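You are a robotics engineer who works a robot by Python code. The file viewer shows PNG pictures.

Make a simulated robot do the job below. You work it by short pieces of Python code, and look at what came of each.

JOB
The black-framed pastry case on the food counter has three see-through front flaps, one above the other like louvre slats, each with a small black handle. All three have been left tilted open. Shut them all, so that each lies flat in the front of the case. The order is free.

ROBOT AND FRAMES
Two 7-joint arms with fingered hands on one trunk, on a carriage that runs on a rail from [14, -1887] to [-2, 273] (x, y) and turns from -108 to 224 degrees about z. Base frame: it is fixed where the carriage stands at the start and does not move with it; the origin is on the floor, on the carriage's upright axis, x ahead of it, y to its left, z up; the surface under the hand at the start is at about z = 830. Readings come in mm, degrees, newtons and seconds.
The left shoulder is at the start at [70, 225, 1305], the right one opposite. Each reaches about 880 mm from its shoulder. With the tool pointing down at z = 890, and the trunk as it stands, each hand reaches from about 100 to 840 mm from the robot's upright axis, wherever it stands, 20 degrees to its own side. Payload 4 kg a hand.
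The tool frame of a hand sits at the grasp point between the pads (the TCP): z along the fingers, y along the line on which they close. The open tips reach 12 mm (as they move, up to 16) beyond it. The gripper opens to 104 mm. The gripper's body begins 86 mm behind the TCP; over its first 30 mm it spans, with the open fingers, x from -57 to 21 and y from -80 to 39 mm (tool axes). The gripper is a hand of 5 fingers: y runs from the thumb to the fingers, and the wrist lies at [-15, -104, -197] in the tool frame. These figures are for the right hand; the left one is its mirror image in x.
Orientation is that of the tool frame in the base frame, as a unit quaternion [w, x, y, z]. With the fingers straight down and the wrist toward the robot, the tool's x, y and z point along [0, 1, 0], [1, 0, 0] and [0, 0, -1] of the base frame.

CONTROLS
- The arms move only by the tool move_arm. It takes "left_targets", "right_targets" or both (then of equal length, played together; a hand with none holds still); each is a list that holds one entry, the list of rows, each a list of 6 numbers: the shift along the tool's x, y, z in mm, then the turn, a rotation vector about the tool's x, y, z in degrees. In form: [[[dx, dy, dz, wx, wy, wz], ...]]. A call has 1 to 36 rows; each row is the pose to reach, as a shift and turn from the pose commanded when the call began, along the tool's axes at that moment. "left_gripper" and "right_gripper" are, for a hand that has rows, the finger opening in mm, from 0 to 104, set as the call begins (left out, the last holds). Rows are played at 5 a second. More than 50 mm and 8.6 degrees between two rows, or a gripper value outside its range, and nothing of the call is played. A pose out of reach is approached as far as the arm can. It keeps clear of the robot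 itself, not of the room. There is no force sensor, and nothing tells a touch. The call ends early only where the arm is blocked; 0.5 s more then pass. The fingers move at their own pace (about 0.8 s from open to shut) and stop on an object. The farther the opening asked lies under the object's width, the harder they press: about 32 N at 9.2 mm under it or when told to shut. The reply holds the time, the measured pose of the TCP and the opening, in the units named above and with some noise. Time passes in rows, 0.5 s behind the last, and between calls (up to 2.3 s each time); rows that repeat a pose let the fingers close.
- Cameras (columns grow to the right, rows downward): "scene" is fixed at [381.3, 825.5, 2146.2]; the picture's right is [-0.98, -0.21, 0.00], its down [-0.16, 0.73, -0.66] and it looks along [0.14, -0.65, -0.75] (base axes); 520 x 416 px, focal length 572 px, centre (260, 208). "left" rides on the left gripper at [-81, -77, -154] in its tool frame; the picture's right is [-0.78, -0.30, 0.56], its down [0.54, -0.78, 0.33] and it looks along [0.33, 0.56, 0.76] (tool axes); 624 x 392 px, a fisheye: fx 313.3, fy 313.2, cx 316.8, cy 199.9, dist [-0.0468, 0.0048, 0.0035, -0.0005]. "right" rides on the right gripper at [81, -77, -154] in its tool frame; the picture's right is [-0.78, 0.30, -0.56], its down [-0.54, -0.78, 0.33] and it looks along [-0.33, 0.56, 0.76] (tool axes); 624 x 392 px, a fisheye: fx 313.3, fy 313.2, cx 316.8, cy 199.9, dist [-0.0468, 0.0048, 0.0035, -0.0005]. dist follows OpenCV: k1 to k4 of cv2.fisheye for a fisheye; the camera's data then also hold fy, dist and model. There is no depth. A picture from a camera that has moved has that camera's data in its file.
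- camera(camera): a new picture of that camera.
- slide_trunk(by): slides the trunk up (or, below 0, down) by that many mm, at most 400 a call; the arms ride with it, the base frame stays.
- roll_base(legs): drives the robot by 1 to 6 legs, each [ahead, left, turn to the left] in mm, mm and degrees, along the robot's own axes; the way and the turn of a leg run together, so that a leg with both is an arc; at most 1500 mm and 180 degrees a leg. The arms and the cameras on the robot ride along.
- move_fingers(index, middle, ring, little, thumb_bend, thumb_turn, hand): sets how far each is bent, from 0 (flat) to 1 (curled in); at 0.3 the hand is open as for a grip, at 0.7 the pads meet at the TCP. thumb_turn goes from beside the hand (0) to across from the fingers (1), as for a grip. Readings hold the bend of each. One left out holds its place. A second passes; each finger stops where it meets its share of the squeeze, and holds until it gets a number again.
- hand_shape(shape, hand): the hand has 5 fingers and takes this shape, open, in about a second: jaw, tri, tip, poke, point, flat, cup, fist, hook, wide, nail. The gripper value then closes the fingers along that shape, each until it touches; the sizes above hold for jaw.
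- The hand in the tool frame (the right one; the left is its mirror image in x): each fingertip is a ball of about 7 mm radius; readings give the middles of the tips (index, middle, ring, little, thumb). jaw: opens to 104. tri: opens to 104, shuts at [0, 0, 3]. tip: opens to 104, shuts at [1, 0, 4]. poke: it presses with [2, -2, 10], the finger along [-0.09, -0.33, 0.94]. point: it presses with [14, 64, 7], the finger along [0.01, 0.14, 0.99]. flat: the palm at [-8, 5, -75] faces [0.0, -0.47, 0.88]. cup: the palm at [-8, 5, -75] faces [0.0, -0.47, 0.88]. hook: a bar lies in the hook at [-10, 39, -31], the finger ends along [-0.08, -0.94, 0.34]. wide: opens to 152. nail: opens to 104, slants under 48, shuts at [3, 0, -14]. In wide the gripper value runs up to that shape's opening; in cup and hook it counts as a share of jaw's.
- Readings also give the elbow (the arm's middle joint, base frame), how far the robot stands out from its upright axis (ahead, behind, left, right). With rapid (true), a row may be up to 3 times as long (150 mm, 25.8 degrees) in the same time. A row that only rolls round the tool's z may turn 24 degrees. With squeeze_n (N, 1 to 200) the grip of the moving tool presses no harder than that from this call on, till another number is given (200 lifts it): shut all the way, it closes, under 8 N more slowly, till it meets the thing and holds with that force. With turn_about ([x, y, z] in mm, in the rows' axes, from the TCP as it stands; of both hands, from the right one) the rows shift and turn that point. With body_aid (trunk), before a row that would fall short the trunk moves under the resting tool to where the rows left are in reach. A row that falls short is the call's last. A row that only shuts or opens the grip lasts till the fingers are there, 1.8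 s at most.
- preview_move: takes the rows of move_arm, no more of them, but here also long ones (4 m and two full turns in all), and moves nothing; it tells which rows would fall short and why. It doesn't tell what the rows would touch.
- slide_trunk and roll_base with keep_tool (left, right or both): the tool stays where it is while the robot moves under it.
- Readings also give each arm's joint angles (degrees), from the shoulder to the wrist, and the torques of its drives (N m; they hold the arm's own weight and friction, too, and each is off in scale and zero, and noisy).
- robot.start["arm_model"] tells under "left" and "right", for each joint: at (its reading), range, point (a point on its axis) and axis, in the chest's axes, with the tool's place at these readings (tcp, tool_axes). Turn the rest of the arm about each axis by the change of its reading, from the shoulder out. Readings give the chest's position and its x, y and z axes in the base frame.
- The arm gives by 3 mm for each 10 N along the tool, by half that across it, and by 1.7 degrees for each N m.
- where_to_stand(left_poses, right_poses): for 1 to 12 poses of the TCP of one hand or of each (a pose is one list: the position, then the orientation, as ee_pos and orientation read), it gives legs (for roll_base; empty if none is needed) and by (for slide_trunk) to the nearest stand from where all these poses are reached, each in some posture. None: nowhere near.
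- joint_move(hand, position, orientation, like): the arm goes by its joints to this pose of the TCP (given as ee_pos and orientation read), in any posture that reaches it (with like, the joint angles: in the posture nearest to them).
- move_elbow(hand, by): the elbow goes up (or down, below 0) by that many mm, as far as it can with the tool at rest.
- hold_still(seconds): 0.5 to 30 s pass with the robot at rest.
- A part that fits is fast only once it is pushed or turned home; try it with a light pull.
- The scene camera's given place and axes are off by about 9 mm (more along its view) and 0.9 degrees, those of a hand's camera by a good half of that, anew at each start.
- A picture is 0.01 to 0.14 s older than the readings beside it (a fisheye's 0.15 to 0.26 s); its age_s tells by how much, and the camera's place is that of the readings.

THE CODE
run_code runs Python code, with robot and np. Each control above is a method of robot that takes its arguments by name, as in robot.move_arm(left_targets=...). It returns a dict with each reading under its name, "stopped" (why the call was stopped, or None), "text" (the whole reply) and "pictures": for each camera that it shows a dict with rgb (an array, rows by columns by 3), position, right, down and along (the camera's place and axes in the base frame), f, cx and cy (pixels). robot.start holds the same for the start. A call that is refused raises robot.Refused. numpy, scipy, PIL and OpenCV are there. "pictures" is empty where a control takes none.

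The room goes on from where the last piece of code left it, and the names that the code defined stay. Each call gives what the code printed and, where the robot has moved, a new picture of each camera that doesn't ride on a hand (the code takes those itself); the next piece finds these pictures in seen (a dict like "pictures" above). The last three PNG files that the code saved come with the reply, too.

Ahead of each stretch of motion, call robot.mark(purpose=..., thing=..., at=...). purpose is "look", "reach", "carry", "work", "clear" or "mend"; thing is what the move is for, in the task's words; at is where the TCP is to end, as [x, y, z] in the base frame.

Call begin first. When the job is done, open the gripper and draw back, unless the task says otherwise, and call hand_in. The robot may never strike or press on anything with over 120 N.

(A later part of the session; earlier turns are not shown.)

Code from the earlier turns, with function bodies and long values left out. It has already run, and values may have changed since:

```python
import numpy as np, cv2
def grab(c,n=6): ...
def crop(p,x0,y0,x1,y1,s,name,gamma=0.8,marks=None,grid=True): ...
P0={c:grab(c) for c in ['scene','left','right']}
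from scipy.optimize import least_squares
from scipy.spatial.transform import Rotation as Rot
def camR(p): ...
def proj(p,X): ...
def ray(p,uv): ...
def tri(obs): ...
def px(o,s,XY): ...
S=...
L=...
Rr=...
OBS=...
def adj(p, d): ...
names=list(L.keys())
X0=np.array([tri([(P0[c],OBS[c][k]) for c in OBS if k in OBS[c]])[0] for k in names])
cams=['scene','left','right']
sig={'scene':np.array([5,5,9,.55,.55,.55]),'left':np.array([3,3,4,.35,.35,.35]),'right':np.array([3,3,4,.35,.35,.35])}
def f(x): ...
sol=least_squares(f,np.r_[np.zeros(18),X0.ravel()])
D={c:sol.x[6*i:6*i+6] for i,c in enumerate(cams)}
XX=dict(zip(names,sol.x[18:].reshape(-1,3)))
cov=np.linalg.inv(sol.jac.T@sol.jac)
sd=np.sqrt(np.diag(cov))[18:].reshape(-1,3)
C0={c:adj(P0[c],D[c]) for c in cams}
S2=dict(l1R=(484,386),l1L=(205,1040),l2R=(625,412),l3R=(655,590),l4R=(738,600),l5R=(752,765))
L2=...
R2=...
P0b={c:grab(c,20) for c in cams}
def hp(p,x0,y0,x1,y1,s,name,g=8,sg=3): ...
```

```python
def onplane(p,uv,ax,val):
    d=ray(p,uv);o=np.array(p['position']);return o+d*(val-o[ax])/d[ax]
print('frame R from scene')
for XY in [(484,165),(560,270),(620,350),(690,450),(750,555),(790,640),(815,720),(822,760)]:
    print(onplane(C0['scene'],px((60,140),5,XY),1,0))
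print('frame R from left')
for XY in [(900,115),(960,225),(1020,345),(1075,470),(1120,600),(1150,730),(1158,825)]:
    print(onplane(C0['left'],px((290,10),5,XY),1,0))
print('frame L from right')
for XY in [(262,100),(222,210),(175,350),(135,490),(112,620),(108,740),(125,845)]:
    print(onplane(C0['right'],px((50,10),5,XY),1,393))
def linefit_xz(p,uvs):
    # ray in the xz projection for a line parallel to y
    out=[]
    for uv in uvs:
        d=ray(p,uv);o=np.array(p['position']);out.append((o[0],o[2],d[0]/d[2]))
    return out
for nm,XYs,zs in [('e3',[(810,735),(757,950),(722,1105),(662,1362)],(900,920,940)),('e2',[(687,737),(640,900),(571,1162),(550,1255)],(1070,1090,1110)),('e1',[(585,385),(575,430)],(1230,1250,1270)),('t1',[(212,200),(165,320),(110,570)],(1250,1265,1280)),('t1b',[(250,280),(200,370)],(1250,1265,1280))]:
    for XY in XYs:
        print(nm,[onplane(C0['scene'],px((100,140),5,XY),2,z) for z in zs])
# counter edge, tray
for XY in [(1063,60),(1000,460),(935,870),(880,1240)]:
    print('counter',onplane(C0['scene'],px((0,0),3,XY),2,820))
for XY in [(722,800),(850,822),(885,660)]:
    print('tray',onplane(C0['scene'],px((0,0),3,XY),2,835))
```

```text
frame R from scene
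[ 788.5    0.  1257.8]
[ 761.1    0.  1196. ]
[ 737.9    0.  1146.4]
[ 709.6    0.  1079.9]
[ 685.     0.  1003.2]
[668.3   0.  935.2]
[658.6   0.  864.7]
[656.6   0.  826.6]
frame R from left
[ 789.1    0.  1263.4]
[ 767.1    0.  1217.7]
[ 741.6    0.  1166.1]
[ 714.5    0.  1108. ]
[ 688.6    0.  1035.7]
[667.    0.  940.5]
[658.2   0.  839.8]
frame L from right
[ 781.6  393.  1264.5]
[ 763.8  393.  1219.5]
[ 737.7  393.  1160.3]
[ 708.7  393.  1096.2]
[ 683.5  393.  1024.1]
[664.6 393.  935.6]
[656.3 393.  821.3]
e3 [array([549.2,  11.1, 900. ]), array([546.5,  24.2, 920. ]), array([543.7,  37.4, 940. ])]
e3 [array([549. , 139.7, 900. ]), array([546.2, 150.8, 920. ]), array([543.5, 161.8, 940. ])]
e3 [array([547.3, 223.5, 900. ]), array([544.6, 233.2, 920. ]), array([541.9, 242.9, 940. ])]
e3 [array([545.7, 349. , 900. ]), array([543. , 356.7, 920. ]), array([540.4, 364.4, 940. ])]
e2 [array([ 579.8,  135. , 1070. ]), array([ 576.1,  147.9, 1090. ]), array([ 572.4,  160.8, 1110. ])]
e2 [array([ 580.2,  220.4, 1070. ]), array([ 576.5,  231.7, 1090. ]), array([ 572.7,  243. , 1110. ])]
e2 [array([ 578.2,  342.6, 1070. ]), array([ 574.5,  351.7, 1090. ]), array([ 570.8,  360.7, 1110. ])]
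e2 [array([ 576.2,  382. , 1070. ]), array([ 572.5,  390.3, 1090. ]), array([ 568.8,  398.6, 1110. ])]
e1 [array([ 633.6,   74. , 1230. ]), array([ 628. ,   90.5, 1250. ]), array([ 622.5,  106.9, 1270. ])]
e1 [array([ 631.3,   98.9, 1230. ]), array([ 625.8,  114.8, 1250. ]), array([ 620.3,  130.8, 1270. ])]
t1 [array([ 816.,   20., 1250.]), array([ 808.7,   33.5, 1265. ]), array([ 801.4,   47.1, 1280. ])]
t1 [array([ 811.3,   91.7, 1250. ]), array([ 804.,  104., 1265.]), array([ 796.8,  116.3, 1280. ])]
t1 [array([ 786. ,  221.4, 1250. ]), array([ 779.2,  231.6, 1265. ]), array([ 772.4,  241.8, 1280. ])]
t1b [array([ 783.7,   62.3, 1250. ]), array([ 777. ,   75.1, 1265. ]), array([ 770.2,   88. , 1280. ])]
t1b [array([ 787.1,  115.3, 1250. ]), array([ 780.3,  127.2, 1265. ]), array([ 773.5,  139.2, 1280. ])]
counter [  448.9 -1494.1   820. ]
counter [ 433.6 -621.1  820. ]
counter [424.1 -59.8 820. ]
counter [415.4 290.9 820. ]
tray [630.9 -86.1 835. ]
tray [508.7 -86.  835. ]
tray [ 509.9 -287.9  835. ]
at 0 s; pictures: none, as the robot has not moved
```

```python
X,res=tri([(C0['left'],px((290,10),5,(685,614))),(C0['right'],px((50,10),5,(425,600)))]);print('stem base 1',X,res)
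def Rtool(th,yaw=0):
    t=np.radians(th)
    R=np.array([[0,1,0],[np.cos(t),0,np.sin(t)],[np.sin(t),0,-np.cos(t)]]).T
    return Rot.from_euler('z',yaw,degrees=True).as_matrix()@R
def q2R(q): return Rot.from_quat([q[1],q[2],q[3],q[0]]).as_matrix()
cmd={'p':np.array(robot.start['left_ee_pos'],float),'R':q2R(robot.start['left_orientation'])}
TIP=np.array([-1.4,0.3,3.4])  # middle of the poke fingertip ball (left), to be read
def rows_for(path,c=None):
    c=c or cmd;out=[]
    for p,R in path:
        out.append(list(map(float,np.r_[c['R'].T@(np.array(p)-c['p']),np.degrees(Rot.from_matrix(c['R'].T@R).as_rotvec())])))
    return out
def tipPose(xyz,th):
    R=Rtool(th);return (np.array(xyz,float)-R@TIP,R)
PIV={1:np.array([785.,1255.]),2:np.array([716.,1108.]),3:np.array([673.,963.])}
def arcpt(i,a,r,off=9,y=255):
    a=np.radians(a);u=np.array([-np.sin(a),-np.cos(a)]);n=np.array([-np.cos(a),np.sin(a)])
    q=PIV[i]+r*u+off*n;return np.array([q[0],y,q[1]])
path=[tipPose((668,255,1305),25)]
path+=[tipPose(arcpt(1,a,120),th) for a,th in [(90,27),(60,33),(24,40)]]
path+=[tipPose((600,255,1150),32)]
path+=[tipPose(arcpt(2,a,112),th) for a,th in [(84,32),(50,38),(16,45)]]
path+=[tipPose((565,255,990),38)]
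path+=[tipPose(arcpt(3,a,100),th) for a,th in [(74,38),(40,44),(7,50)]]
path+=[tipPose((520,255,1000),40)]
for p,R in path: print(p)
r=robot.preview_move(left_targets=[rows_for(path)]);print(r['text'])
```

```text
stem base 1 [ 666.   195.1 1252.6] [array([0.6, 0.5]), array([ 0.2, -0.8])]
[ 666.3  256.4 1308. ]
[ 663.2  256.4 1266.9]
[ 674.5  256.4 1205.5]
[ 725.6  256.4 1151.4]
[ 597.9  256.4 1152.7]
[ 601.6  256.4 1108. ]
[ 622.1  256.4 1045.4]
[ 673.9  256.4 1005. ]
[562.7 256.4 992.5]
[572.1 256.4 946.6]
[599.2 256.4 894.4]
[649.1 256.4 866.8]
[ 517.6  256.4 1002.4]
left hand would fall short: row 8, 9, 10, 11, 12, 13 (row 8: joint 1, 2 at its end (1 is at the shoulder); short by 51.0 mm and 6.0 degrees; another posture of the arm reaches the last pose; with body_aid the robot looks for a place from which the rows are in reach)
left fingertips at the last pose, as now bent (base frame): [[564.0, 249.0, 1038.0], [565.0, 266.0, 1038.0], [563.0, 283.0, 1042.0], [549.0, 298.0, 1054.0], [473.0, 255.0, 964.0]]
at 0 s; pictures: scene
```

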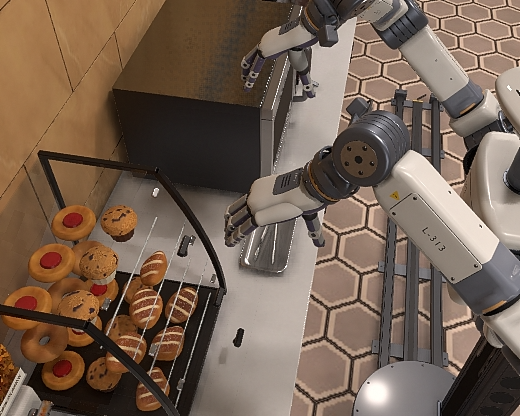

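```python
AM=robot.start['arm_model']['left']
CH=np.array(robot.start['chest position'],float)
def fk(q,AM=AM,full=False):
    R=np.eye(3);t=np.zeros(3);pts=[];axs=[]
    for i in range(7):
        a=np.array(AM['axis'][i]);a=a/np.linalg.norm(a);p=np.array(AM['point'][i])
        pts.append(R@p+t+CH);axs.append(R@a)
        Ri=Rot.from_rotvec(a*np.radians(q[i]-AM['at'][i])).as_matrix()
        t=R@(p-Ri@p)+t;R=R@Ri
    P=R@np.array(AM['tcp'])+t+CH;Rt=R@np.array(AM['tool_axes']).T
    return (P,Rt,np.array(pts),np.array(axs)) if full else (P,Rt)
rng=np.array(AM['range'])
def ik(p,R,q0,w=0.02,qref=None):
    qref=q0 if qref is None else qref
    def f(q):
        P,Rt=fk(q);return np.r_[P-p,np.degrees(Rot.from_matrix(Rt@R.T).as_rotvec())*5,w*(q-qref)]
    s=least_squares(f,np.clip(q0,rng[:,0]+1,rng[:,1]-1),bounds=(rng[:,0],rng[:,1]));return s.x,np.linalg.norm(s.fun[:6])
qs=np.array(robot.start['left_joint angles'])
print(fk(qs))
pre=tipPose((655,255,1350),22)
rs=np.random.RandomState(0);sols=[]
for k in range(40):
    q0=rs.uniform(rng[:,0],rng[:,1]);q,e=ik(*pre,q0,w=0.002)
    if e<1: sols.append(q)
for q in sorted(sols,key=lambda q:fk(q,full=True)[2][3][2]): print(q,fk(q,full=True)[2][3])
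```

```text
(array([ 457.6,  316.5, 1517.7]), array([[-0.,  1., -0.],
       [ 1.,  0.,  0.],
       [ 0., -0., -1.]]))
[  67.1    2.3    5.7   99.3    1.6 -107.7   -5.5] [ 390.2  241.3 1191.3]
[  67.4   17.    -7.8   99.3   18.5 -104.9   10.4] [ 378.1  322.2 1198. ]
[  68.9   -7.3   14.7   99.3   -9.9 -106.9  -16.3] [ 391.6  187.2 1201.2]
[  68.2   21.4  -12.1   99.3 -156.7  103.3 -165. ] [ 372.2  345.5 1205.2]
[  68.4   22.3  -13.1   99.3   24.3 -102.9   15.9] [ 370.8  350.3 1206.9]
[ 70.5 -12.4  19.8  99.3 164.  105.6 158. ] [ 390.1  159.1 1211.2]
[  71.7  -15.5   23.1   99.3  -19.7 -104.6  -25.5] [ 388.3  142.2 1219. ]
[ 72.3 -16.7  24.5  99.3 158.9 104.1 153.2] [ 387.5  135.7 1222.4]
[  71.1   29.9  -21.4   99.3 -147.6   98.9 -156.5] [ 357.8  388.6 1225.8]
[ 71.9  31.7 -23.7  99.3  34.3 -97.7  25.2] [ 354.2  397.3 1231.4]
[ 72.3  32.4 -24.6  99.3  35.1 -97.2  25.9] [ 352.7  400.8 1233.8]
[ 74.   35.2 -28.3  99.3  38.  -95.3  28.6] [ 346.6  413.8 1243.8]
[  75.9  -23.    32.2   99.3  -28.7 -100.9  -33.9] [ 381.2  102.5 1243.9]
[  75.9  -23.    32.2   99.3  -28.7 -100.9  -33.9] [ 381.2  102.5 1243.9]
[  78.1   40.3  -36.4   99.3 -136.6   91.1 -146.6] [ 334.   436.4 1265.7]
[ 87.7  47.4 -52.   99.3  51.3 -83.4  40.5] [ 311.4  465.3 1307.4]
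[ 97.2  51.2 -65.9  99.4  56.7 -77.2  45.1] [ 293.9  479.  1341.7]
[100.3  52.  -70.2  99.4  58.1 -75.3  46.3] [ 289.   481.7 1351.8]
[106.1  53.  -78.2  99.4  60.6 -72.   48.4] [ 280.   485.2 1370.1]
[ 106.7   53.   -78.9   99.3 -119.1   71.7 -131.4] [ 279.3  485.4 1371.8]
[ 110.6   53.4  -84.2   99.3 -117.6   69.4 -130.1] [ 273.6  486.5 1383.8]
[-66.  126.5  91.2  99.3  63.8 -67.5  50.9] [ 268.7  487.  1394.2]
[ 123.2   53.  -101.1   99.3 -112.7   62.2 -126.4] [ 255.9  485.3 1422.3]
[-53.1 127.5  73.8  99.3  68.7 -60.   54.6] [ 250.6  483.5 1433.9]
[ -38.5  132.3   53.    99.3 -104.9   49.4 -121.1] [ 228.4  466.4 1485.8]
[-38.  132.5  52.2  99.3  75.3 -49.   59. ] [ 227.6  465.5 1487.7]
[ -22.8  147.    25.4   99.3  -92.6   29.6 -116.4] [ 198.6  403.5 1565.1]
[ -22.8  147.    25.4   99.3  -92.6   29.6 -116.4] [ 198.6  403.5 1565.1]
[-22.8 147.   25.3  99.3  87.4 -29.6  63.6] [ 198.6  403.5 1565.1]
[-22.8 147.   25.3  99.3  87.4 -29.6  63.6] [ 198.6  403.5 1565.1]
at 0 s; pictures: none, as the robot has not moved
```

```python
pre=tipPose((640,255,1350),28)
for like in [(68,20,-12,99,20,-100,14),(74,35,-28,99,38,-95,28),(88,47,-52,99,51,-83,40)]:
    q1,e=ik(*pre,np.array(like,float),w=0.01);print('like',q1,e,fk(q1,full=True)[2][3])
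    for s in np.linspace(0,1,9):
        P,R,pts,_=fk(qs+(q1-qs)*s,full=True);print('   ',P,R[:,2]*100,'elbow',pts[3])
    q=q1
    for p,R in path:
        q,e=ik(p,R,q,w=0.05);print('      ',q,round(e,1),fk(q,full=True)[2][3])
```

```text
like [  63.3   21.4   -9.4  107.3   21.2 -101.1   15. ] 0.0003341804337445995 [ 362.2  346.6 1179.9]
    [ 457.6  316.5 1517.7] [  -0.1    0.  -100. ] elbow [ 106.6  456.2 1552.8]
    [ 441.   434.8 1495. ] [  8.2  -1.5 -99.6] elbow [  74.6  511.4 1490. ]
    [ 431.4  519.2 1442. ] [ 12.6  -3.8 -99.1] elbow [  64.3  548.4 1413.1]
    [ 441.1  562.7 1374.5] [ 14.7  -6.4 -98.7] elbow [  78.8  564.9 1332.3]
    [ 473.1  564.  1311.8] [ 16.2  -8.2 -98.3] elbow [ 117.1  559.5 1258.5]
    [ 522.1  526.5 1270.7] [ 18.7  -8.4 -97.9] elbow [ 174.   532.7 1201.5]
    [ 576.3  456.9 1262.8] [ 24.1  -6.5 -96.8] elbow [ 240.9  486.1 1168.2]
    [ 620.2  363.7 1291.6] [ 33.5  -3.2 -94.2] elbow [ 307.2  422.7 1161.4]
    [ 638.1  256.4 1352.9] [ 46.9  -0.  -88.3] elbow [ 362.2  346.6 1179.9]
       [ 59.6  20.9 -10.5 102.8  20.2 -95.9  14.2] 0.0 [ 354.3  343.5 1160.3]
       [ 51.5  21.7  -9.6 107.4  18.6 -90.5  15. ] 0.0 [ 329.9  348.  1122.8]
       [ 39.1  21.7  -8.8 109.8  14.  -75.3  15.6] 0.0 [ 284.6  348.5 1071.4]
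       [ 33.9  19.1  -9.8  99.6   8.5 -53.9  15.3] 0.0 [ 265.8  333.7 1048.5]
       [ 23.2  24.1  -5.3 125.   12.9 -76.   18.2] 0.0 [ 210.1  362.9 1026.9]
       [ 17.1  23.3  -5.7 122.6  10.3 -68.   18.2] 0.0 [ 180.7  358.4 1011.8]
       [  9.2  20.   -5.9 114.7   3.5 -47.5  18.3] 0.0 [140.4 340.2 992.2]
       [ 11.4  15.2  -6.1  99.3  -1.7 -28.   17.9] 0.0 [153.8 312.7 986.7]
       [ -5.   18.2  -3.2 119.5  -0.1 -39.   18.5] 0.0 [ 60.9 330.6 981.1]
       [ -5.7  16.1  -3.8 111.8  -2.2 -30.8  18.4] 0.0 [ 56.9 318.4 977.6]
       [ -3.9  10.6  -2.3  96.8  -6.3 -11.9  16.9] 0.0 [ 66.9 287.1 970.1]
       [ 4.4  6.5 -0.3 79.1 -8.   3.6 14.5] 0.0 [115.2 264.1 969.7]
       [-13.8  15.4   0.6 127.4   0.7 -36.6  14.8] 0.1 [ 10.9 315.9 981.9]
like [ 69.3  37.7 -26.1 107.3  35.5 -92.5  31. ] 0.0004193465620288212 [ 332.4  426.6 1224.8]
    [ 457.6  316.5 1517.7] [  -0.1    0.  -100. ] elbow [ 106.6  456.2 1552.8]
    [ 442.2  427.2 1496.9] [  7.7  -2.9 -99.7] elbow [  71.9  505.  1499.6]
    [ 432.9  506.9 1448.8] [ 12.   -6.5 -99.1] elbow [  57.1  540.5 1434. ]
    [ 441.2  548.9 1387.2] [ 14.2 -10.  -98.5] elbow [  65.3  560.9 1364.3]
    [ 470.9  551.6 1329.1] [ 15.7 -12.3 -98. ] elbow [  96.   565.  1299.7]
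    [ 517.3  517.7 1289.7] [ 18.1 -12.4 -97.6] elbow [ 145.6  552.7 1248.7]
    [ 569.9  452.6 1279.5] [ 23.2  -9.8 -96.8] elbow [ 207.3  524.4 1217.6]
    [ 614.9  363.  1301.8] [ 32.7  -5.1 -94.4] elbow [ 272.7  481.7 1209.6]
    [ 638.1  256.4 1352.9] [ 46.9  -0.  -88.3] elbow [ 332.4  426.6 1224.8]
       [ 65.8  36.7 -28.  102.8  34.  -87.8  30. ] 0.0 [ 330.4  421.3 1207.2]
       [ 58.1  38.9 -27.6 107.4  30.7 -82.5  32.4] 0.0 [ 308.6  431.7 1177.2]
       [ 46.1  40.2 -27.5 109.8  21.1 -69.   36.1] 0.0 [ 273.2  437.9 1133.6]
       [ 40.4  35.6 -28.7  99.6   9.1 -51.1  38.3] 0.0 [ 265.6  415.5 1101.4]
       [ 30.3  46.9 -23.6 125.   16.9 -69.5  43.4] 0.0 [ 205.5  468.4 1108.8]
       [ 24.5  46.  -24.6 122.6  11.3 -63.3  45. ] 0.0 [ 186.5  464.5 1092.4]
       [ 15.7  40.6 -24.5 114.7  -4.2 -47.6  49. ] 0.0 [ 158.1  440.7 1056.3]
       [ 15.6  30.6 -22.3  99.3 -18.1 -31.   51.9] 0.0 [ 167.1  392.1 1024.4]
       [ -0.5  38.7 -19.1 119.5 -14.7 -41.9  52.6] 0.0 [  86.2  433.  1035.4]
       [ -1.6  34.2 -19.3 111.8 -20.4 -34.8  54.2] 0.0 [  80.2  411.  1019.6]
       [ -2.8  19.4 -11.   96.8 -35.3 -15.4  54.7] 0.1 [ 73.3 334.9 982.5]
       [  4.4   4.4   2.4  79.1 -40.4   4.6  44.3] 0.1 [115.5 252.2 968.6]
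       [-13.   28.4  -7.1 127.4 -11.6 -38.   37.6] 0.1 [  21.4  385.3 1008.1]
like [ 84.5  51.4 -50.9 107.4  47.3 -80.2  44.8] 0.0004906586593677176 [ 293.7  481.7 1296.1]
    [ 457.6  316.5 1517.7] [  -0.1    0.  -100. ] elbow [ 106.6  456.2 1552.8]
    [ 441.9  426.  1500.5] [  8.7  -4.4 -99.5] elbow [  65.3  499.5 1507.2]
    [ 431.7  505.2 1456. ] [ 14.3  -9.3 -98.5] elbow [  44.4  533.  1449.2]
    [ 440.   546.5 1397.2] [ 17.4 -14.1 -97.4] elbow [  47.3  555.2 1387.5]
    [ 470.5  548.  1341.6] [ 19.3 -17.4 -96.6] elbow [  73.4  565.  1331.5]
    [ 517.7  512.6 1304.5] [ 21.4 -17.9 -96. ] elbow [ 118.9  562.1 1289.6]
    [ 570.1  446.9 1294.7] [ 25.6 -14.7 -95.6] elbow [ 176.6  546.7 1268.3]
    [ 614.1  358.6 1313. ] [ 33.8  -8.2 -93.7] elbow [ 238.   519.5 1270.6]
    [ 638.1  256.4 1352.9] [ 46.9  -0.  -88.3] elbow [ 293.7  481.7 1296.1]
       [ 81.   49.7 -53.2 102.8  45.5 -76.3  43.9] 0.0 [ 300.5  474.6 1280.5]
       [ 74.9  52.6 -54.2 107.4  40.1 -71.4  48.3] 0.0 [ 284.5  485.6 1259.3]
       [ 64.4  54.4 -55.6 109.8  25.5 -61.1  56.2] 0.0 [ 265.1  492.2 1223.9]
       [ 56.4  48.8 -55.8  99.6   8.1 -48.2  62.7] 0.0 [ 272.7  470.4 1183.7]
       [ 53.3  63.2 -55.1 125.   17.7 -62.9  66.2] 0.0 [ 210.9  521.7 1214. ]
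       [ 48.   62.2 -57.  122.6  10.  -59.1  69.9] 0.0 [ 205.5  518.6 1197.2]
       [ 38.1  57.7 -57.6 114.7 -10.8 -50.8  80.1] 0.0 [ 198.6  504.  1157.5]
       [ 34.4  48.7 -55.9  99.3 -29.7 -41.4  90.1] 0.0 [ 212.7  469.9 1115.9]
       [ 25.9  60.6 -57.9 119.5 -25.3 -52.3  90. ] 0.0 [ 158.3  513.5 1146.4]
       [ 23.4  56.4 -58.8 111.8 -32.4 -48.7  94.5] 0.0 [ 159.5  499.2 1123.4]
       [ 21.3  48.4 -59.6  96.8 -52.6 -44.2 109.4] 0.0 [ 165.5  468.2 1086.2]
       [ 25.9  40.  -62.2  79.1 -69.6 -42.2 125.9] 0.1 [ 196.7  430.3 1064.4]
       [ 26.7  66.9 -65.9 127.4 -32.8 -58.4  98.2] 0.1 [ 144.4  531.  1174.5]
at 0 s; pictures: none, as the robot has not moved
```

```python
cmd={'p':np.array(robot.start['right_ee_pos'],float),'R':q2R(robot.start['right_orientation'])}
TIP=np.array([2.6,0.3,3.4])
YAW=15;YP=140
def tipPose(xyz,th,yaw=None):
    R=Rtool(th,YAW if yaw is None else yaw);return (np.array(xyz,float)-R@TIP,R)
def mkpath():
    path=[tipPose((665,YP,1305),25)]
    path+=[tipPose(arcpt(1,a,120,y=YP),th) for a,th in [(90,27),(60,33),(24,40)]]
    path+=[tipPose((600,YP,1150),32)]
    path+=[tipPose(arcpt(2,a,112,y=YP),th) for a,th in [(84,32),(50,38),(16,45)]]
    path+=[tipPose((565,YP,990),38)]
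    path+=[tipPose(arcpt(3,a,100,y=YP),th) for a,th in [(74,38),(40,44),(7,50)]]
    path+=[tipPose((500,YP-60,1000),40)]
    return path
for YAW in (0,15):
    path=mkpath()
    r=robot.preview_move(right_targets=[rows_for(path)]);print(YAW,r['text']);print([k for k in r])
AMR=robot.start['arm_model']['right'];rngR=np.array(AMR['range'])
def ikR(p,R,q0,w=0.05):
    def f(q):
        P,Rt=fk(q,AMR);return np.r_[P-p,np.degrees(Rot.from_matrix(Rt@R.T).as_rotvec())*5,w*(q-q0)]
    s=least_squares(f,np.clip(q0,rngR[:,0]+1,rngR[:,1]-1),bounds=(rngR[:,0],rngR[:,1]));return s.x,np.linalg.norm(s.fun[:6])
q=np.array(robot.start['right_joint angles'])
for p,R in path:
    q,e=ikR(p,R,q);pts=fk(q,AMR,True)[2];print(q,round(e,1),pts[3],pts[5])
```

```text
0 right hand would fall short: row 11, 12, 13 (row 11: the arm would meet the robot's body; short by 17.0 mm and 2.0 degrees; another posture of the arm reaches the last pose; with body_aid the robot looks for a place from which the rows are in reach)
right fingertips at the last pose, as now bent (base frame): [[543.0, 83.0, 1037.0], [545.0, 66.0, 1037.0], [542.0, 49.0, 1040.0], [528.0, 34.0, 1053.0], [453.0, 77.0, 963.0]]
['stopped', 'text', 'right hand would fall short', 'right fingertips at the last pose, as now bent (base frame)', 'pictures']
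15 right hand would fall short: row 8, 9, 10, 11, 12, 13 (row 8: joint 3, 5 at its end (1 is at the shoulder); short by 32.0 mm and 4.0 degrees; another posture of the arm reaches the last pose; with body_aid the robot looks for a place from which the rows are in reach)
right fingertips at the last pose, as now bent (base frame): [[541.0, 94.0, 1037.0], [547.0, 78.0, 1037.0], [548.0, 61.0, 1040.0], [539.0, 43.0, 1053.0], [455.0, 65.0, 963.0]]
['stopped', 'text', 'right hand would fall short', 'right fingertips at the last pose, as now bent (base frame)', 'pictures']
[ 107.4    3.5  -89.3   77.5 -129.7   66.6 -110.2] 0.0 [ 394.4 -225.6 1407.1] [ 495.9   76.4 1442.7]
[ 103.7    4.6  -92.2   81.8 -137.    65.5 -104.1] 0.0 [ 400.5 -232.1 1385.2] [ 491.4   75.2 1395.3]
[  96.6    5.4  -96.7   84.6 -153.2   63.3  -94. ] 0.0 [ 407.9 -236.6 1341.8] [ 490.7   71.9 1314.1]
[  98.1    0.  -114.5   74.2 -164.    52.6  -73.5] 0.1 [ 407.3 -206.4 1344.6] [ 530.4   68.9 1235.6]
[ 104.5    3.2 -111.8   99.3 -153.    69.7  -72.9] 0.0 [ 401.1 -225.1 1383. ] [ 416.    72.5 1264.7]
[  99.8    2.  -114.9   97.1 -158.4   69.3  -69.8] 0.0 [ 406.4 -218.3 1354.5] [ 419.7   72.5 1220. ]
[ 103.3  -10.3 -136.5   90.1 -164.    66.3  -44.5] 0.1 [ 396.1 -150.4 1367.3] [ 429.9   69.7 1136.7]
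[  97.4  -18.5 -147.    74.  -164.    63.2  -37. ] 19.6 [ 388.  -106.2 1329.3] [ 469.9   84.  1084.5]
[ 101.1  -18.3 -144.    95.  -163.    75.4  -33.8] 0.0 [ 385.8 -106.8 1350.9] [ 370.5   69.7 1083.7]
[  94.3  -19.9 -147.    87.4 -164.    73.9  -33.9] 7.8 [ 385.8  -98.4 1312. ] [ 378.9   76.5 1043.3]
[  84.   -21.5 -147.    73.  -164.    73.3  -39.4] 45.5 [ 378.5  -90.  1255.5] [ 396.8  103.4 1000.4]
[  76.4  -22.7 -147.    55.5 -164.    66.1  -44.2] 77.7 [ 366.4  -83.2 1216.2] [442.5 120.  980.1]
[ 105.2  -17.6 -147.   113.5 -164.    90.2  -25.2] 3.5 [ 383.5 -111.4 1372.9] [ 301.6   12.2 1088.6]
at 0 s; pictures: scene
```

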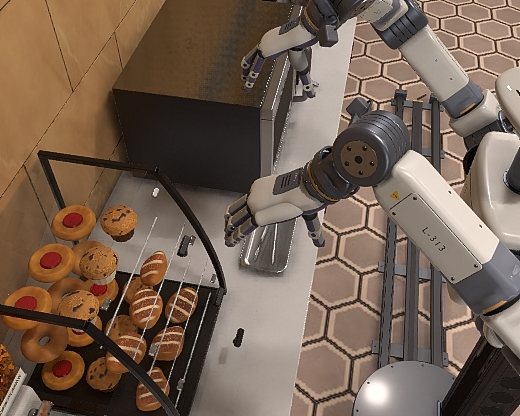

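```python
qsR=np.array(robot.start['right_joint angles'])
def selfmotion(p,R,q0,n=40,dz=-12):
    out=[];q=q0.copy()
    for k in range(n):
        z=fk(q,AMR,True)[2][3][2]+dz
        def f(x):
            P,Rt,pts,_=fk(x,AMR,True);return np.r_[P-p,np.degrees(Rot.from_matrix(Rt@R.T).as_rotvec())*5,(pts[3][2]-z)*0.1,0.002*(x-q)]
        s=least_squares(f,np.clip(q,rngR[:,0]+.1,rngR[:,1]-.1),bounds=(rngR[:,0],rngR[:,1]));q=s.x;out.append((q.copy(),fk(q,AMR,True)[2][3],np.linalg.norm(s.fun[:6])))
    return out
for YAW in (0,15,30):
    YP=135
    path=mkpath();print('YAW',YAW)
    for idx in (0,3,7,9,11):
        p,R=path[idx];q,e=ikR(p,R,np.array([100,0,-90,80,-120,70,-100.]))
        o=selfmotion(p,R,q,n=10,dz=-35)
        print(' pose',idx)
        for q,el,e in o[1::2]: print('    ',q,el,round(e,1))
```

```text
YAW 0
 pose 0
     [  97.8   -4.2  -75.6   72.7 -146.4   87.3 -109.1] [ 403.4 -180.3 1356. ] 0.0
     [  86.1   -9.1  -58.8   72.7 -164.    92.9 -121.3] [ 402.5 -153.9 1292.8] 0.1
     [  86.1   -9.1  -58.8   72.7 -164.    92.9 -121.3] [ 402.5 -154.1 1292.6] 0.3
     [  86.1   -9.1  -58.8   72.7 -164.    92.9 -121.3] [ 402.5 -154.1 1292.6] 0.3
     [  86.1   -9.1  -58.8   72.7 -164.    92.9 -121.3] [ 402.5 -154.1 1292.6] 0.3
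 pose 3
     [  91.1   -5.2 -104.6   68.2 -164.    70.4  -80.4] [ 406.4 -174.2 1306.6] 0.4
     [  91.1   -5.2 -104.6   68.2 -164.    70.4  -80.4] [ 406.4 -174.2 1306.6] 0.4
     [  91.1   -5.2 -104.6   68.2 -164.    70.4  -80.4] [ 406.4 -174.2 1306.6] 0.4
     [  91.1   -5.2 -104.6   68.2 -164.    70.4  -80.4] [ 406.4 -174.2 1306.6] 0.4
     [  91.1   -5.2 -104.6   68.2 -164.    70.4  -80.4] [ 406.4 -174.2 1306.6] 0.4
 pose 7
     [  87.7  -16.1 -135.2   67.8 -164.    75.8  -49.1] [ 391.4 -116.5 1278.1] 0.4
     [  87.7  -16.1 -135.2   67.8 -164.    75.8  -49.1] [ 391.4 -116.5 1278.1] 0.4
     [  87.7  -16.1 -135.2   67.8 -164.    75.8  -49.1] [ 391.4 -116.5 1278.1] 0.4
     [  87.7  -16.1 -135.2   67.8 -164.    75.8  -49.1] [ 391.4 -116.5 1278.1] 0.4
     [  87.7  -16.1 -135.2   67.8 -164.    75.8  -49.1] [ 391.4 -116.5 1278.1] 0.4
 pose 9
     [  82.7  -15.2 -133.    81.2 -164.    87.3  -47.6] [ 389.5 -121.4 1250.1] 0.4
     [  82.7  -15.2 -133.    81.2 -164.    87.3  -47.6] [ 389.5 -121.4 1250.1] 0.4
     [  82.7  -15.2 -133.    81.2 -164.    87.3  -47.6] [ 389.5 -121.4 1250.1] 0.4
     [  82.7  -15.2 -133.    81.2 -164.    87.3  -47.6] [ 389.5 -121.4 1250.1] 0.4
     [  82.7  -15.2 -133.    81.2 -164.    87.3  -47.6] [ 389.5 -121.4 1250.1] 0.4
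 pose 11
     [  71.   -23.  -147.    51.  -164.    74.8  -42.1] [ 356.   -81.6 1188.7] 37.8
     [  71.   -23.  -147.    51.  -164.    74.8  -42.1] [ 356.   -81.6 1188.7] 37.8
     [  71.   -23.  -147.    51.  -164.    74.8  -42.1] [ 356.   -81.6 1188.7] 37.8
     [  71.   -23.  -147.    51.  -164.    74.8  -42.1] [ 356.   -81.6 1188.7] 37.8
     [  71.   -23.  -147.    51.  -164.    74.8  -42.1] [ 356.   -81.6 1188.7] 37.8
YAW 15
 pose 0
     [  95.7    2.6  -73.3   78.4 -141.3   75.4 -119.6] [ 407.8 -220.9 1344.6] 0.0
     [  82.9   -3.6  -55.    78.4 -156.7   83.2 -132.8] [ 406.6 -186.7 1274.7] 0.0
     [  77.8   -7.6  -47.1   78.5 -164.    85.5 -139.3] [ 399.9 -164.8 1247.6] 0.4
     [  77.8   -7.6  -47.1   78.5 -164.    85.5 -139.3] [ 399.9 -164.8 1247.6] 0.4
     [  77.8   -7.6  -47.1   78.5 -164.    85.5 -139.3] [ 399.9 -164.8 1247.6] 0.4
 pose 3
     [  98.1    0.8 -114.3   74.9 -164.    52.6  -73.8] [ 407.5 -210.9 1345. ] 1.1
     [  98.1    0.8 -114.3   74.9 -164.    52.6  -73.8] [ 407.5 -210.9 1345. ] 1.1
     [  98.1    0.8 -114.3   74.9 -164.    52.6  -73.8] [ 407.5 -210.9 1345. ] 1.1
     [  98.1    0.8 -114.3   74.9 -164.    52.6  -73.8] [ 407.5 -210.9 1345. ] 1.1
     [  98.1    0.8 -114.3   74.9 -164.    52.6  -73.8] [ 407.5 -210.9 1345. ] 1.1
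 pose 7
     [  97.6  -18.1 -147.    74.6 -164.    63.4  -37. ] [ 388.8 -108.7 1330.8] 21.1
     [  97.6  -18.1 -147.    74.6 -164.    63.4  -37. ] [ 388.8 -108.7 1330.8] 21.1
     [  97.6  -18.1 -147.    74.6 -164.    63.4  -37. ] [ 388.8 -108.7 1330.8] 21.1
     [  97.6  -18.1 -147.    74.6 -164.    63.4  -37. ] [ 388.8 -108.7 1330.8] 21.1
     [  97.6  -18.1 -147.    74.6 -164.    63.4  -37. ] [ 388.8 -108.7 1330.8] 21.1
 pose 9
     [  94.5  -19.5 -147.    88.1 -164.    74.2  -33.9] [ 386.8 -100.8 1313.1] 9.4
     [  94.5  -19.5 -147.    88.1 -164.    74.2  -33.9] [ 386.8 -100.8 1313.1] 9.4
     [  94.5  -19.5 -147.    88.1 -164.    74.2  -33.9] [ 386.8 -100.8 1313.1] 9.4
     [  94.5  -19.5 -147.    88.1 -164.    74.2  -33.9] [ 386.8 -100.8 1313.1] 9.4
     [  94.5  -19.5 -147.    88.1 -164.    74.2  -33.9] [ 386.8 -100.8 1313.1] 9.4
 pose 11
     [  76.7  -22.3 -147.    56.2 -164.    66.5  -44. ] [ 367.9  -85.5 1217.4] 78.7
     [  76.7  -22.3 -147.    56.2 -164.    66.5  -44. ] [ 367.9  -85.5 1217.4] 78.7
     [  76.7  -22.3 -147.    56.2 -164.    66.5  -44. ] [ 367.9  -85.5 1217.4] 78.7
     [  76.7  -22.3 -147.    56.2 -164.    66.5  -44. ] [ 367.9  -85.5 1217.4] 78.7
     [  76.7  -22.3 -147.    56.2 -164.    66.5  -44. ] [ 367.9  -85.5 1217.4] 78.7
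YAW 30
 pose 0
     [  92.7    7.2  -69.4   79.3 -132.7   63.9 -135.6] [ 408.5 -248.8 1327.9] 0.0
     [  79.9   -0.3  -49.6   79.3 -146.4   74.1 -148.4] [ 406.4 -207.3 1257.9] 0.0
     [  68.9  -13.6  -28.9   79.4 -164.    81.8 -165.2] [ 382.  -135.  1203.3] 0.2
     [  68.9  -13.6  -28.9   79.5 -164.    81.8 -165.3] [ 382.  -135.1 1203. ] 0.4
     [  68.9  -13.6  -28.9   79.5 -164.    81.8 -165.3] [ 382.  -135.1 1203. ] 0.4
 pose 3
     [  67.6    7.5  -66.1   74.4 -164.    38.5 -132.7] [ 386.5 -250.7 1183.3] 10.8
     [  66.1    6.9  -63.7   74.4 -164.    38.8 -135.4] [ 383.7 -247.4 1175.6] 11.0
     [  65.8    6.7  -63.2   74.4 -164.    38.9 -136. ] [ 383.1 -246.6 1174. ] 11.1
     [  65.7    6.7  -63.1   74.4 -164.    38.9 -136.1] [ 383.  -246.5 1173.6] 11.1
     [  65.7    6.7  -63.1   74.4 -164.    38.9 -136.1] [ 383.  -246.4 1173.6] 11.1
 pose 7
     [  33.9   -0.   -39.6   74.1 -164.    19.5 -172. ] [ 272.  -211.7 1031.4] 37.7
     [  33.9   -0.   -39.6   74.1 -164.    19.5 -172. ] [ 272.  -211.7 1031.4] 37.7
     [  33.9   -0.   -39.6   74.1 -164.    19.5 -172. ] [ 272.  -211.7 1031.4] 37.7
     [  33.9   -0.   -39.6   74.1 -164.    19.5 -172. ] [ 272.  -211.7 1031.4] 37.7
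     [  33.9   -0.   -39.6   74.1 -164.    19.5 -172. ] [ 272.  -211.7 1031.4] 37.7
 pose 9
     [ 100.9  -19.9 -147.    90.4 -164.    63.   -36.7] [ 383.1  -98.8 1348.2] 59.8
     [ 100.9  -19.9 -147.    90.4 -164.    63.   -36.7] [ 383.1  -98.8 1348.2] 59.8
     [ 100.9  -19.9 -147.    90.4 -164.    63.   -36.7] [ 383.1  -98.8 1348.2] 59.8
     [ 100.9  -19.9 -147.    90.4 -164.    63.   -36.7] [ 383.1  -98.8 1348.2] 59.8
     [ 100.9  -19.9 -147.    90.4 -164.    63.   -36.7] [ 383.1  -98.8 1348.2] 59.8
 pose 11
     [  30.2   -2.9  -45.2   48.1 -164.   -13.7 -172. ] [ 252.2 -192.9 1019.2] 42.5
     [  30.2   -2.9  -45.2   48.1 -164.   -13.7 -172. ] [ 252.2 -192.9 1019.2] 42.5
     [  30.2   -2.9  -45.2   48.1 -164.   -13.7 -172. ] [ 252.2 -192.9 1019.2] 42.5
     [  30.2   -2.9  -45.2   48.1 -164.   -13.7 -172. ] [ 252.2 -192.9 1019.2] 42.5
     [  30.2   -2.9  -45.2   48.1 -164.   -13.7 -172. ] [ 252.2 -192.9 1019.2] 42.5
at 0 s; pictures: none, as the robot has not moved
```

```python
YAW=0;YP=255
TIP=np.array([-2.6,0.3,3.4])
def R2q(R):
    x,y,z,w=Rot.from_matrix(R).as_quat();return [float(w),float(x),float(y),float(z)]
pre=tipPose((635,YP,1350),28)
q1,e=ik(*pre,np.array((80,47,-44,107,44,-84,41.)),w=0.01);print(q1,e)
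robot.mark(purpose='reach',thing='top flap of the pastry case',at=[float(v) for v in pre[0]])
r=robot.hand_shape(shape='poke',hand='left');print(r['left_fingertips'],r['left_bend'])
try:
    r=robot.joint_move(hand='left',position=[float(v) for v in pre[0]],orientation=R2q(pre[1]),like=[float(v) for v in q1]);print(r['text'])
    cmd={'p':pre[0].copy(),'R':pre[1].copy()}
except robot.Refused as ex: print('refused',ex)
P1={c:grab(c,6) for c in cams}
crop(P1['left'],0,0,624,392,2,'l.png');crop(P1['right'],0,0,624,392,2,'r.png')
```

```text
[ 79.1  49.  -43.  108.3  44.9 -84.   41.7] 9.697130248877082e-05
[[-0.7, 5.9, 4.9], [8.2, -3.8, -44.8], [25.2, -7.3, -49.8], [37.8, -8.6, -56.9], [-12.4, 0.9, -37.2]] [0.66, 0.92, 0.92, 0.93, 1.0, 0.92]
clock: 5.7
left_ee_pos: [634.0, 257.6, 1352.7]
left_orientation: [0.171, 0.685, 0.687, 0.171]
left_finger_gap: 0.0
left_shape: poke
left_bend: [0.71, 0.93, 0.95, 0.96, 1.0, 1.0]
left_fingertips: [[-3.3, 0.9, 3.3], [8.3, -3.7, -47.4], [25.7, -6.6, -55.4], [37.5, -8.1, -62.6], [-5.8, -2.8, -41.1]]
left_joint angles: [96.2, 56.3, -66.4, 108.3, 51.9, -74.2, 50.8]
left_joint torques: [10.67, 0.09, 7.57, -0.87, -0.66, 0.87, 0.04]
left_elbow: [273.0, 496.9, 1334.0]
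right_ee_pos: [520.3, -28.0, 1508.7]
right_orientation: [0.0, 0.707, 0.707, 0.001]
right_finger_gap: 103.4
right_shape: jaw
right_bend: [0.3, 0.3, 0.3, 0.3, 0.3, 0.97]
right_fingertips: [[5.5, 57.9, 2.9], [-11.4, 58.9, 4.1], [-28.1, 59.6, 0.7], [-42.8, 56.7, -19.3], [-0.2, -58.7, 1.8]]
right_joint angles: [130.8, 14.4, -75.7, 71.2, -91.4, 105.6, -122.9]
right_joint torques: [15.55, 0.27, 3.91, -3.45, -0.58, -0.59, 0.1]
right_elbow: [319.5, -291.6, 1527.1]
trunk travel left (down, up): [-800.0, 140.0]
robot x, y, heading: [3.3, -0.4, 0.1]
stands out: [661.0, 228.0, 573.0, 2108.0]
chest position: [0.5, -0.8, 1303.1]
chest axes: [[1.0, 0.0, 0.0], [0.0, 1.0, 0.0001], [0.0, -0.0001, 1.0]]
at 6 s; pictures: scene, l.png, r.png
```

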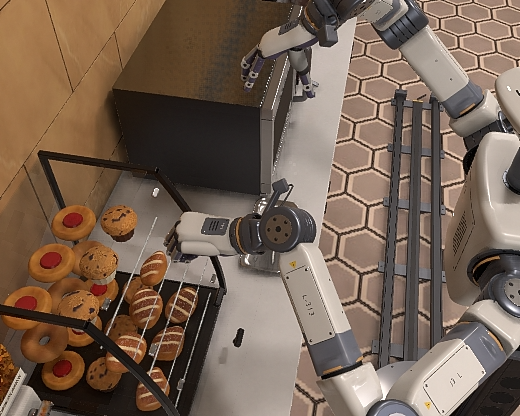

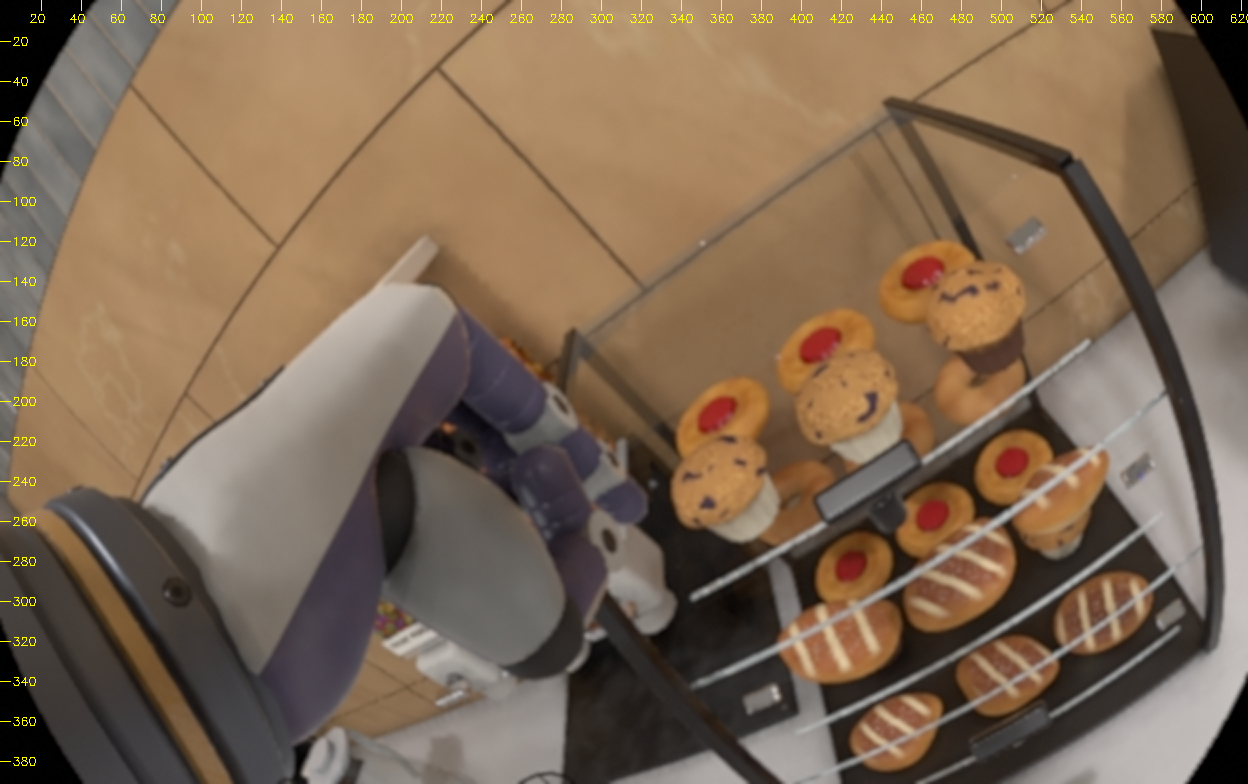

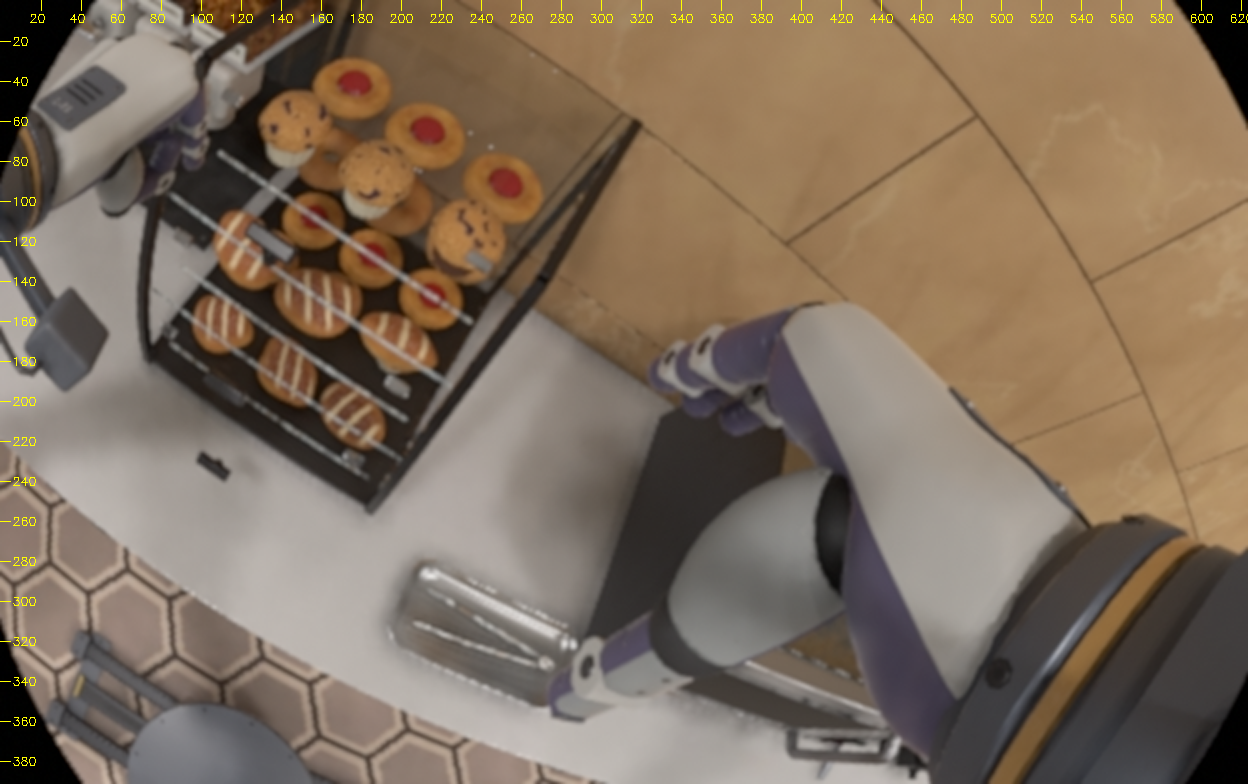

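```python
crop(P1['left'],340,60,624,392,4,'l.png')
hp(grab('left',15),340,60,624,392,4,'lh.png',g=14)
q=adj(P1['left'],D['left'])
for k in XX: print(k,(proj(q,XX[k])[0]-np.array([340,60])+0.5)*4)
```

```text
h1R [696.  240.5]
h1L [-121.8  789.7]
h2R [913.8 710.4]
h2L [ 168.6 1158.5]
h3R [977.  994.8]
h3L [ 353.5 1349.8]
k1 [384.4 739.7]
k2 [ 663.7 1231.3]
k3 [ 755.3 1410.6]
fTR [782.1 100.6]
fTL [-264.1  818.4]
fBR [1059.1 1056.8]
fBL [ 364.1 1444.8]
at 6 s; pictures: l.png, lh.png
```

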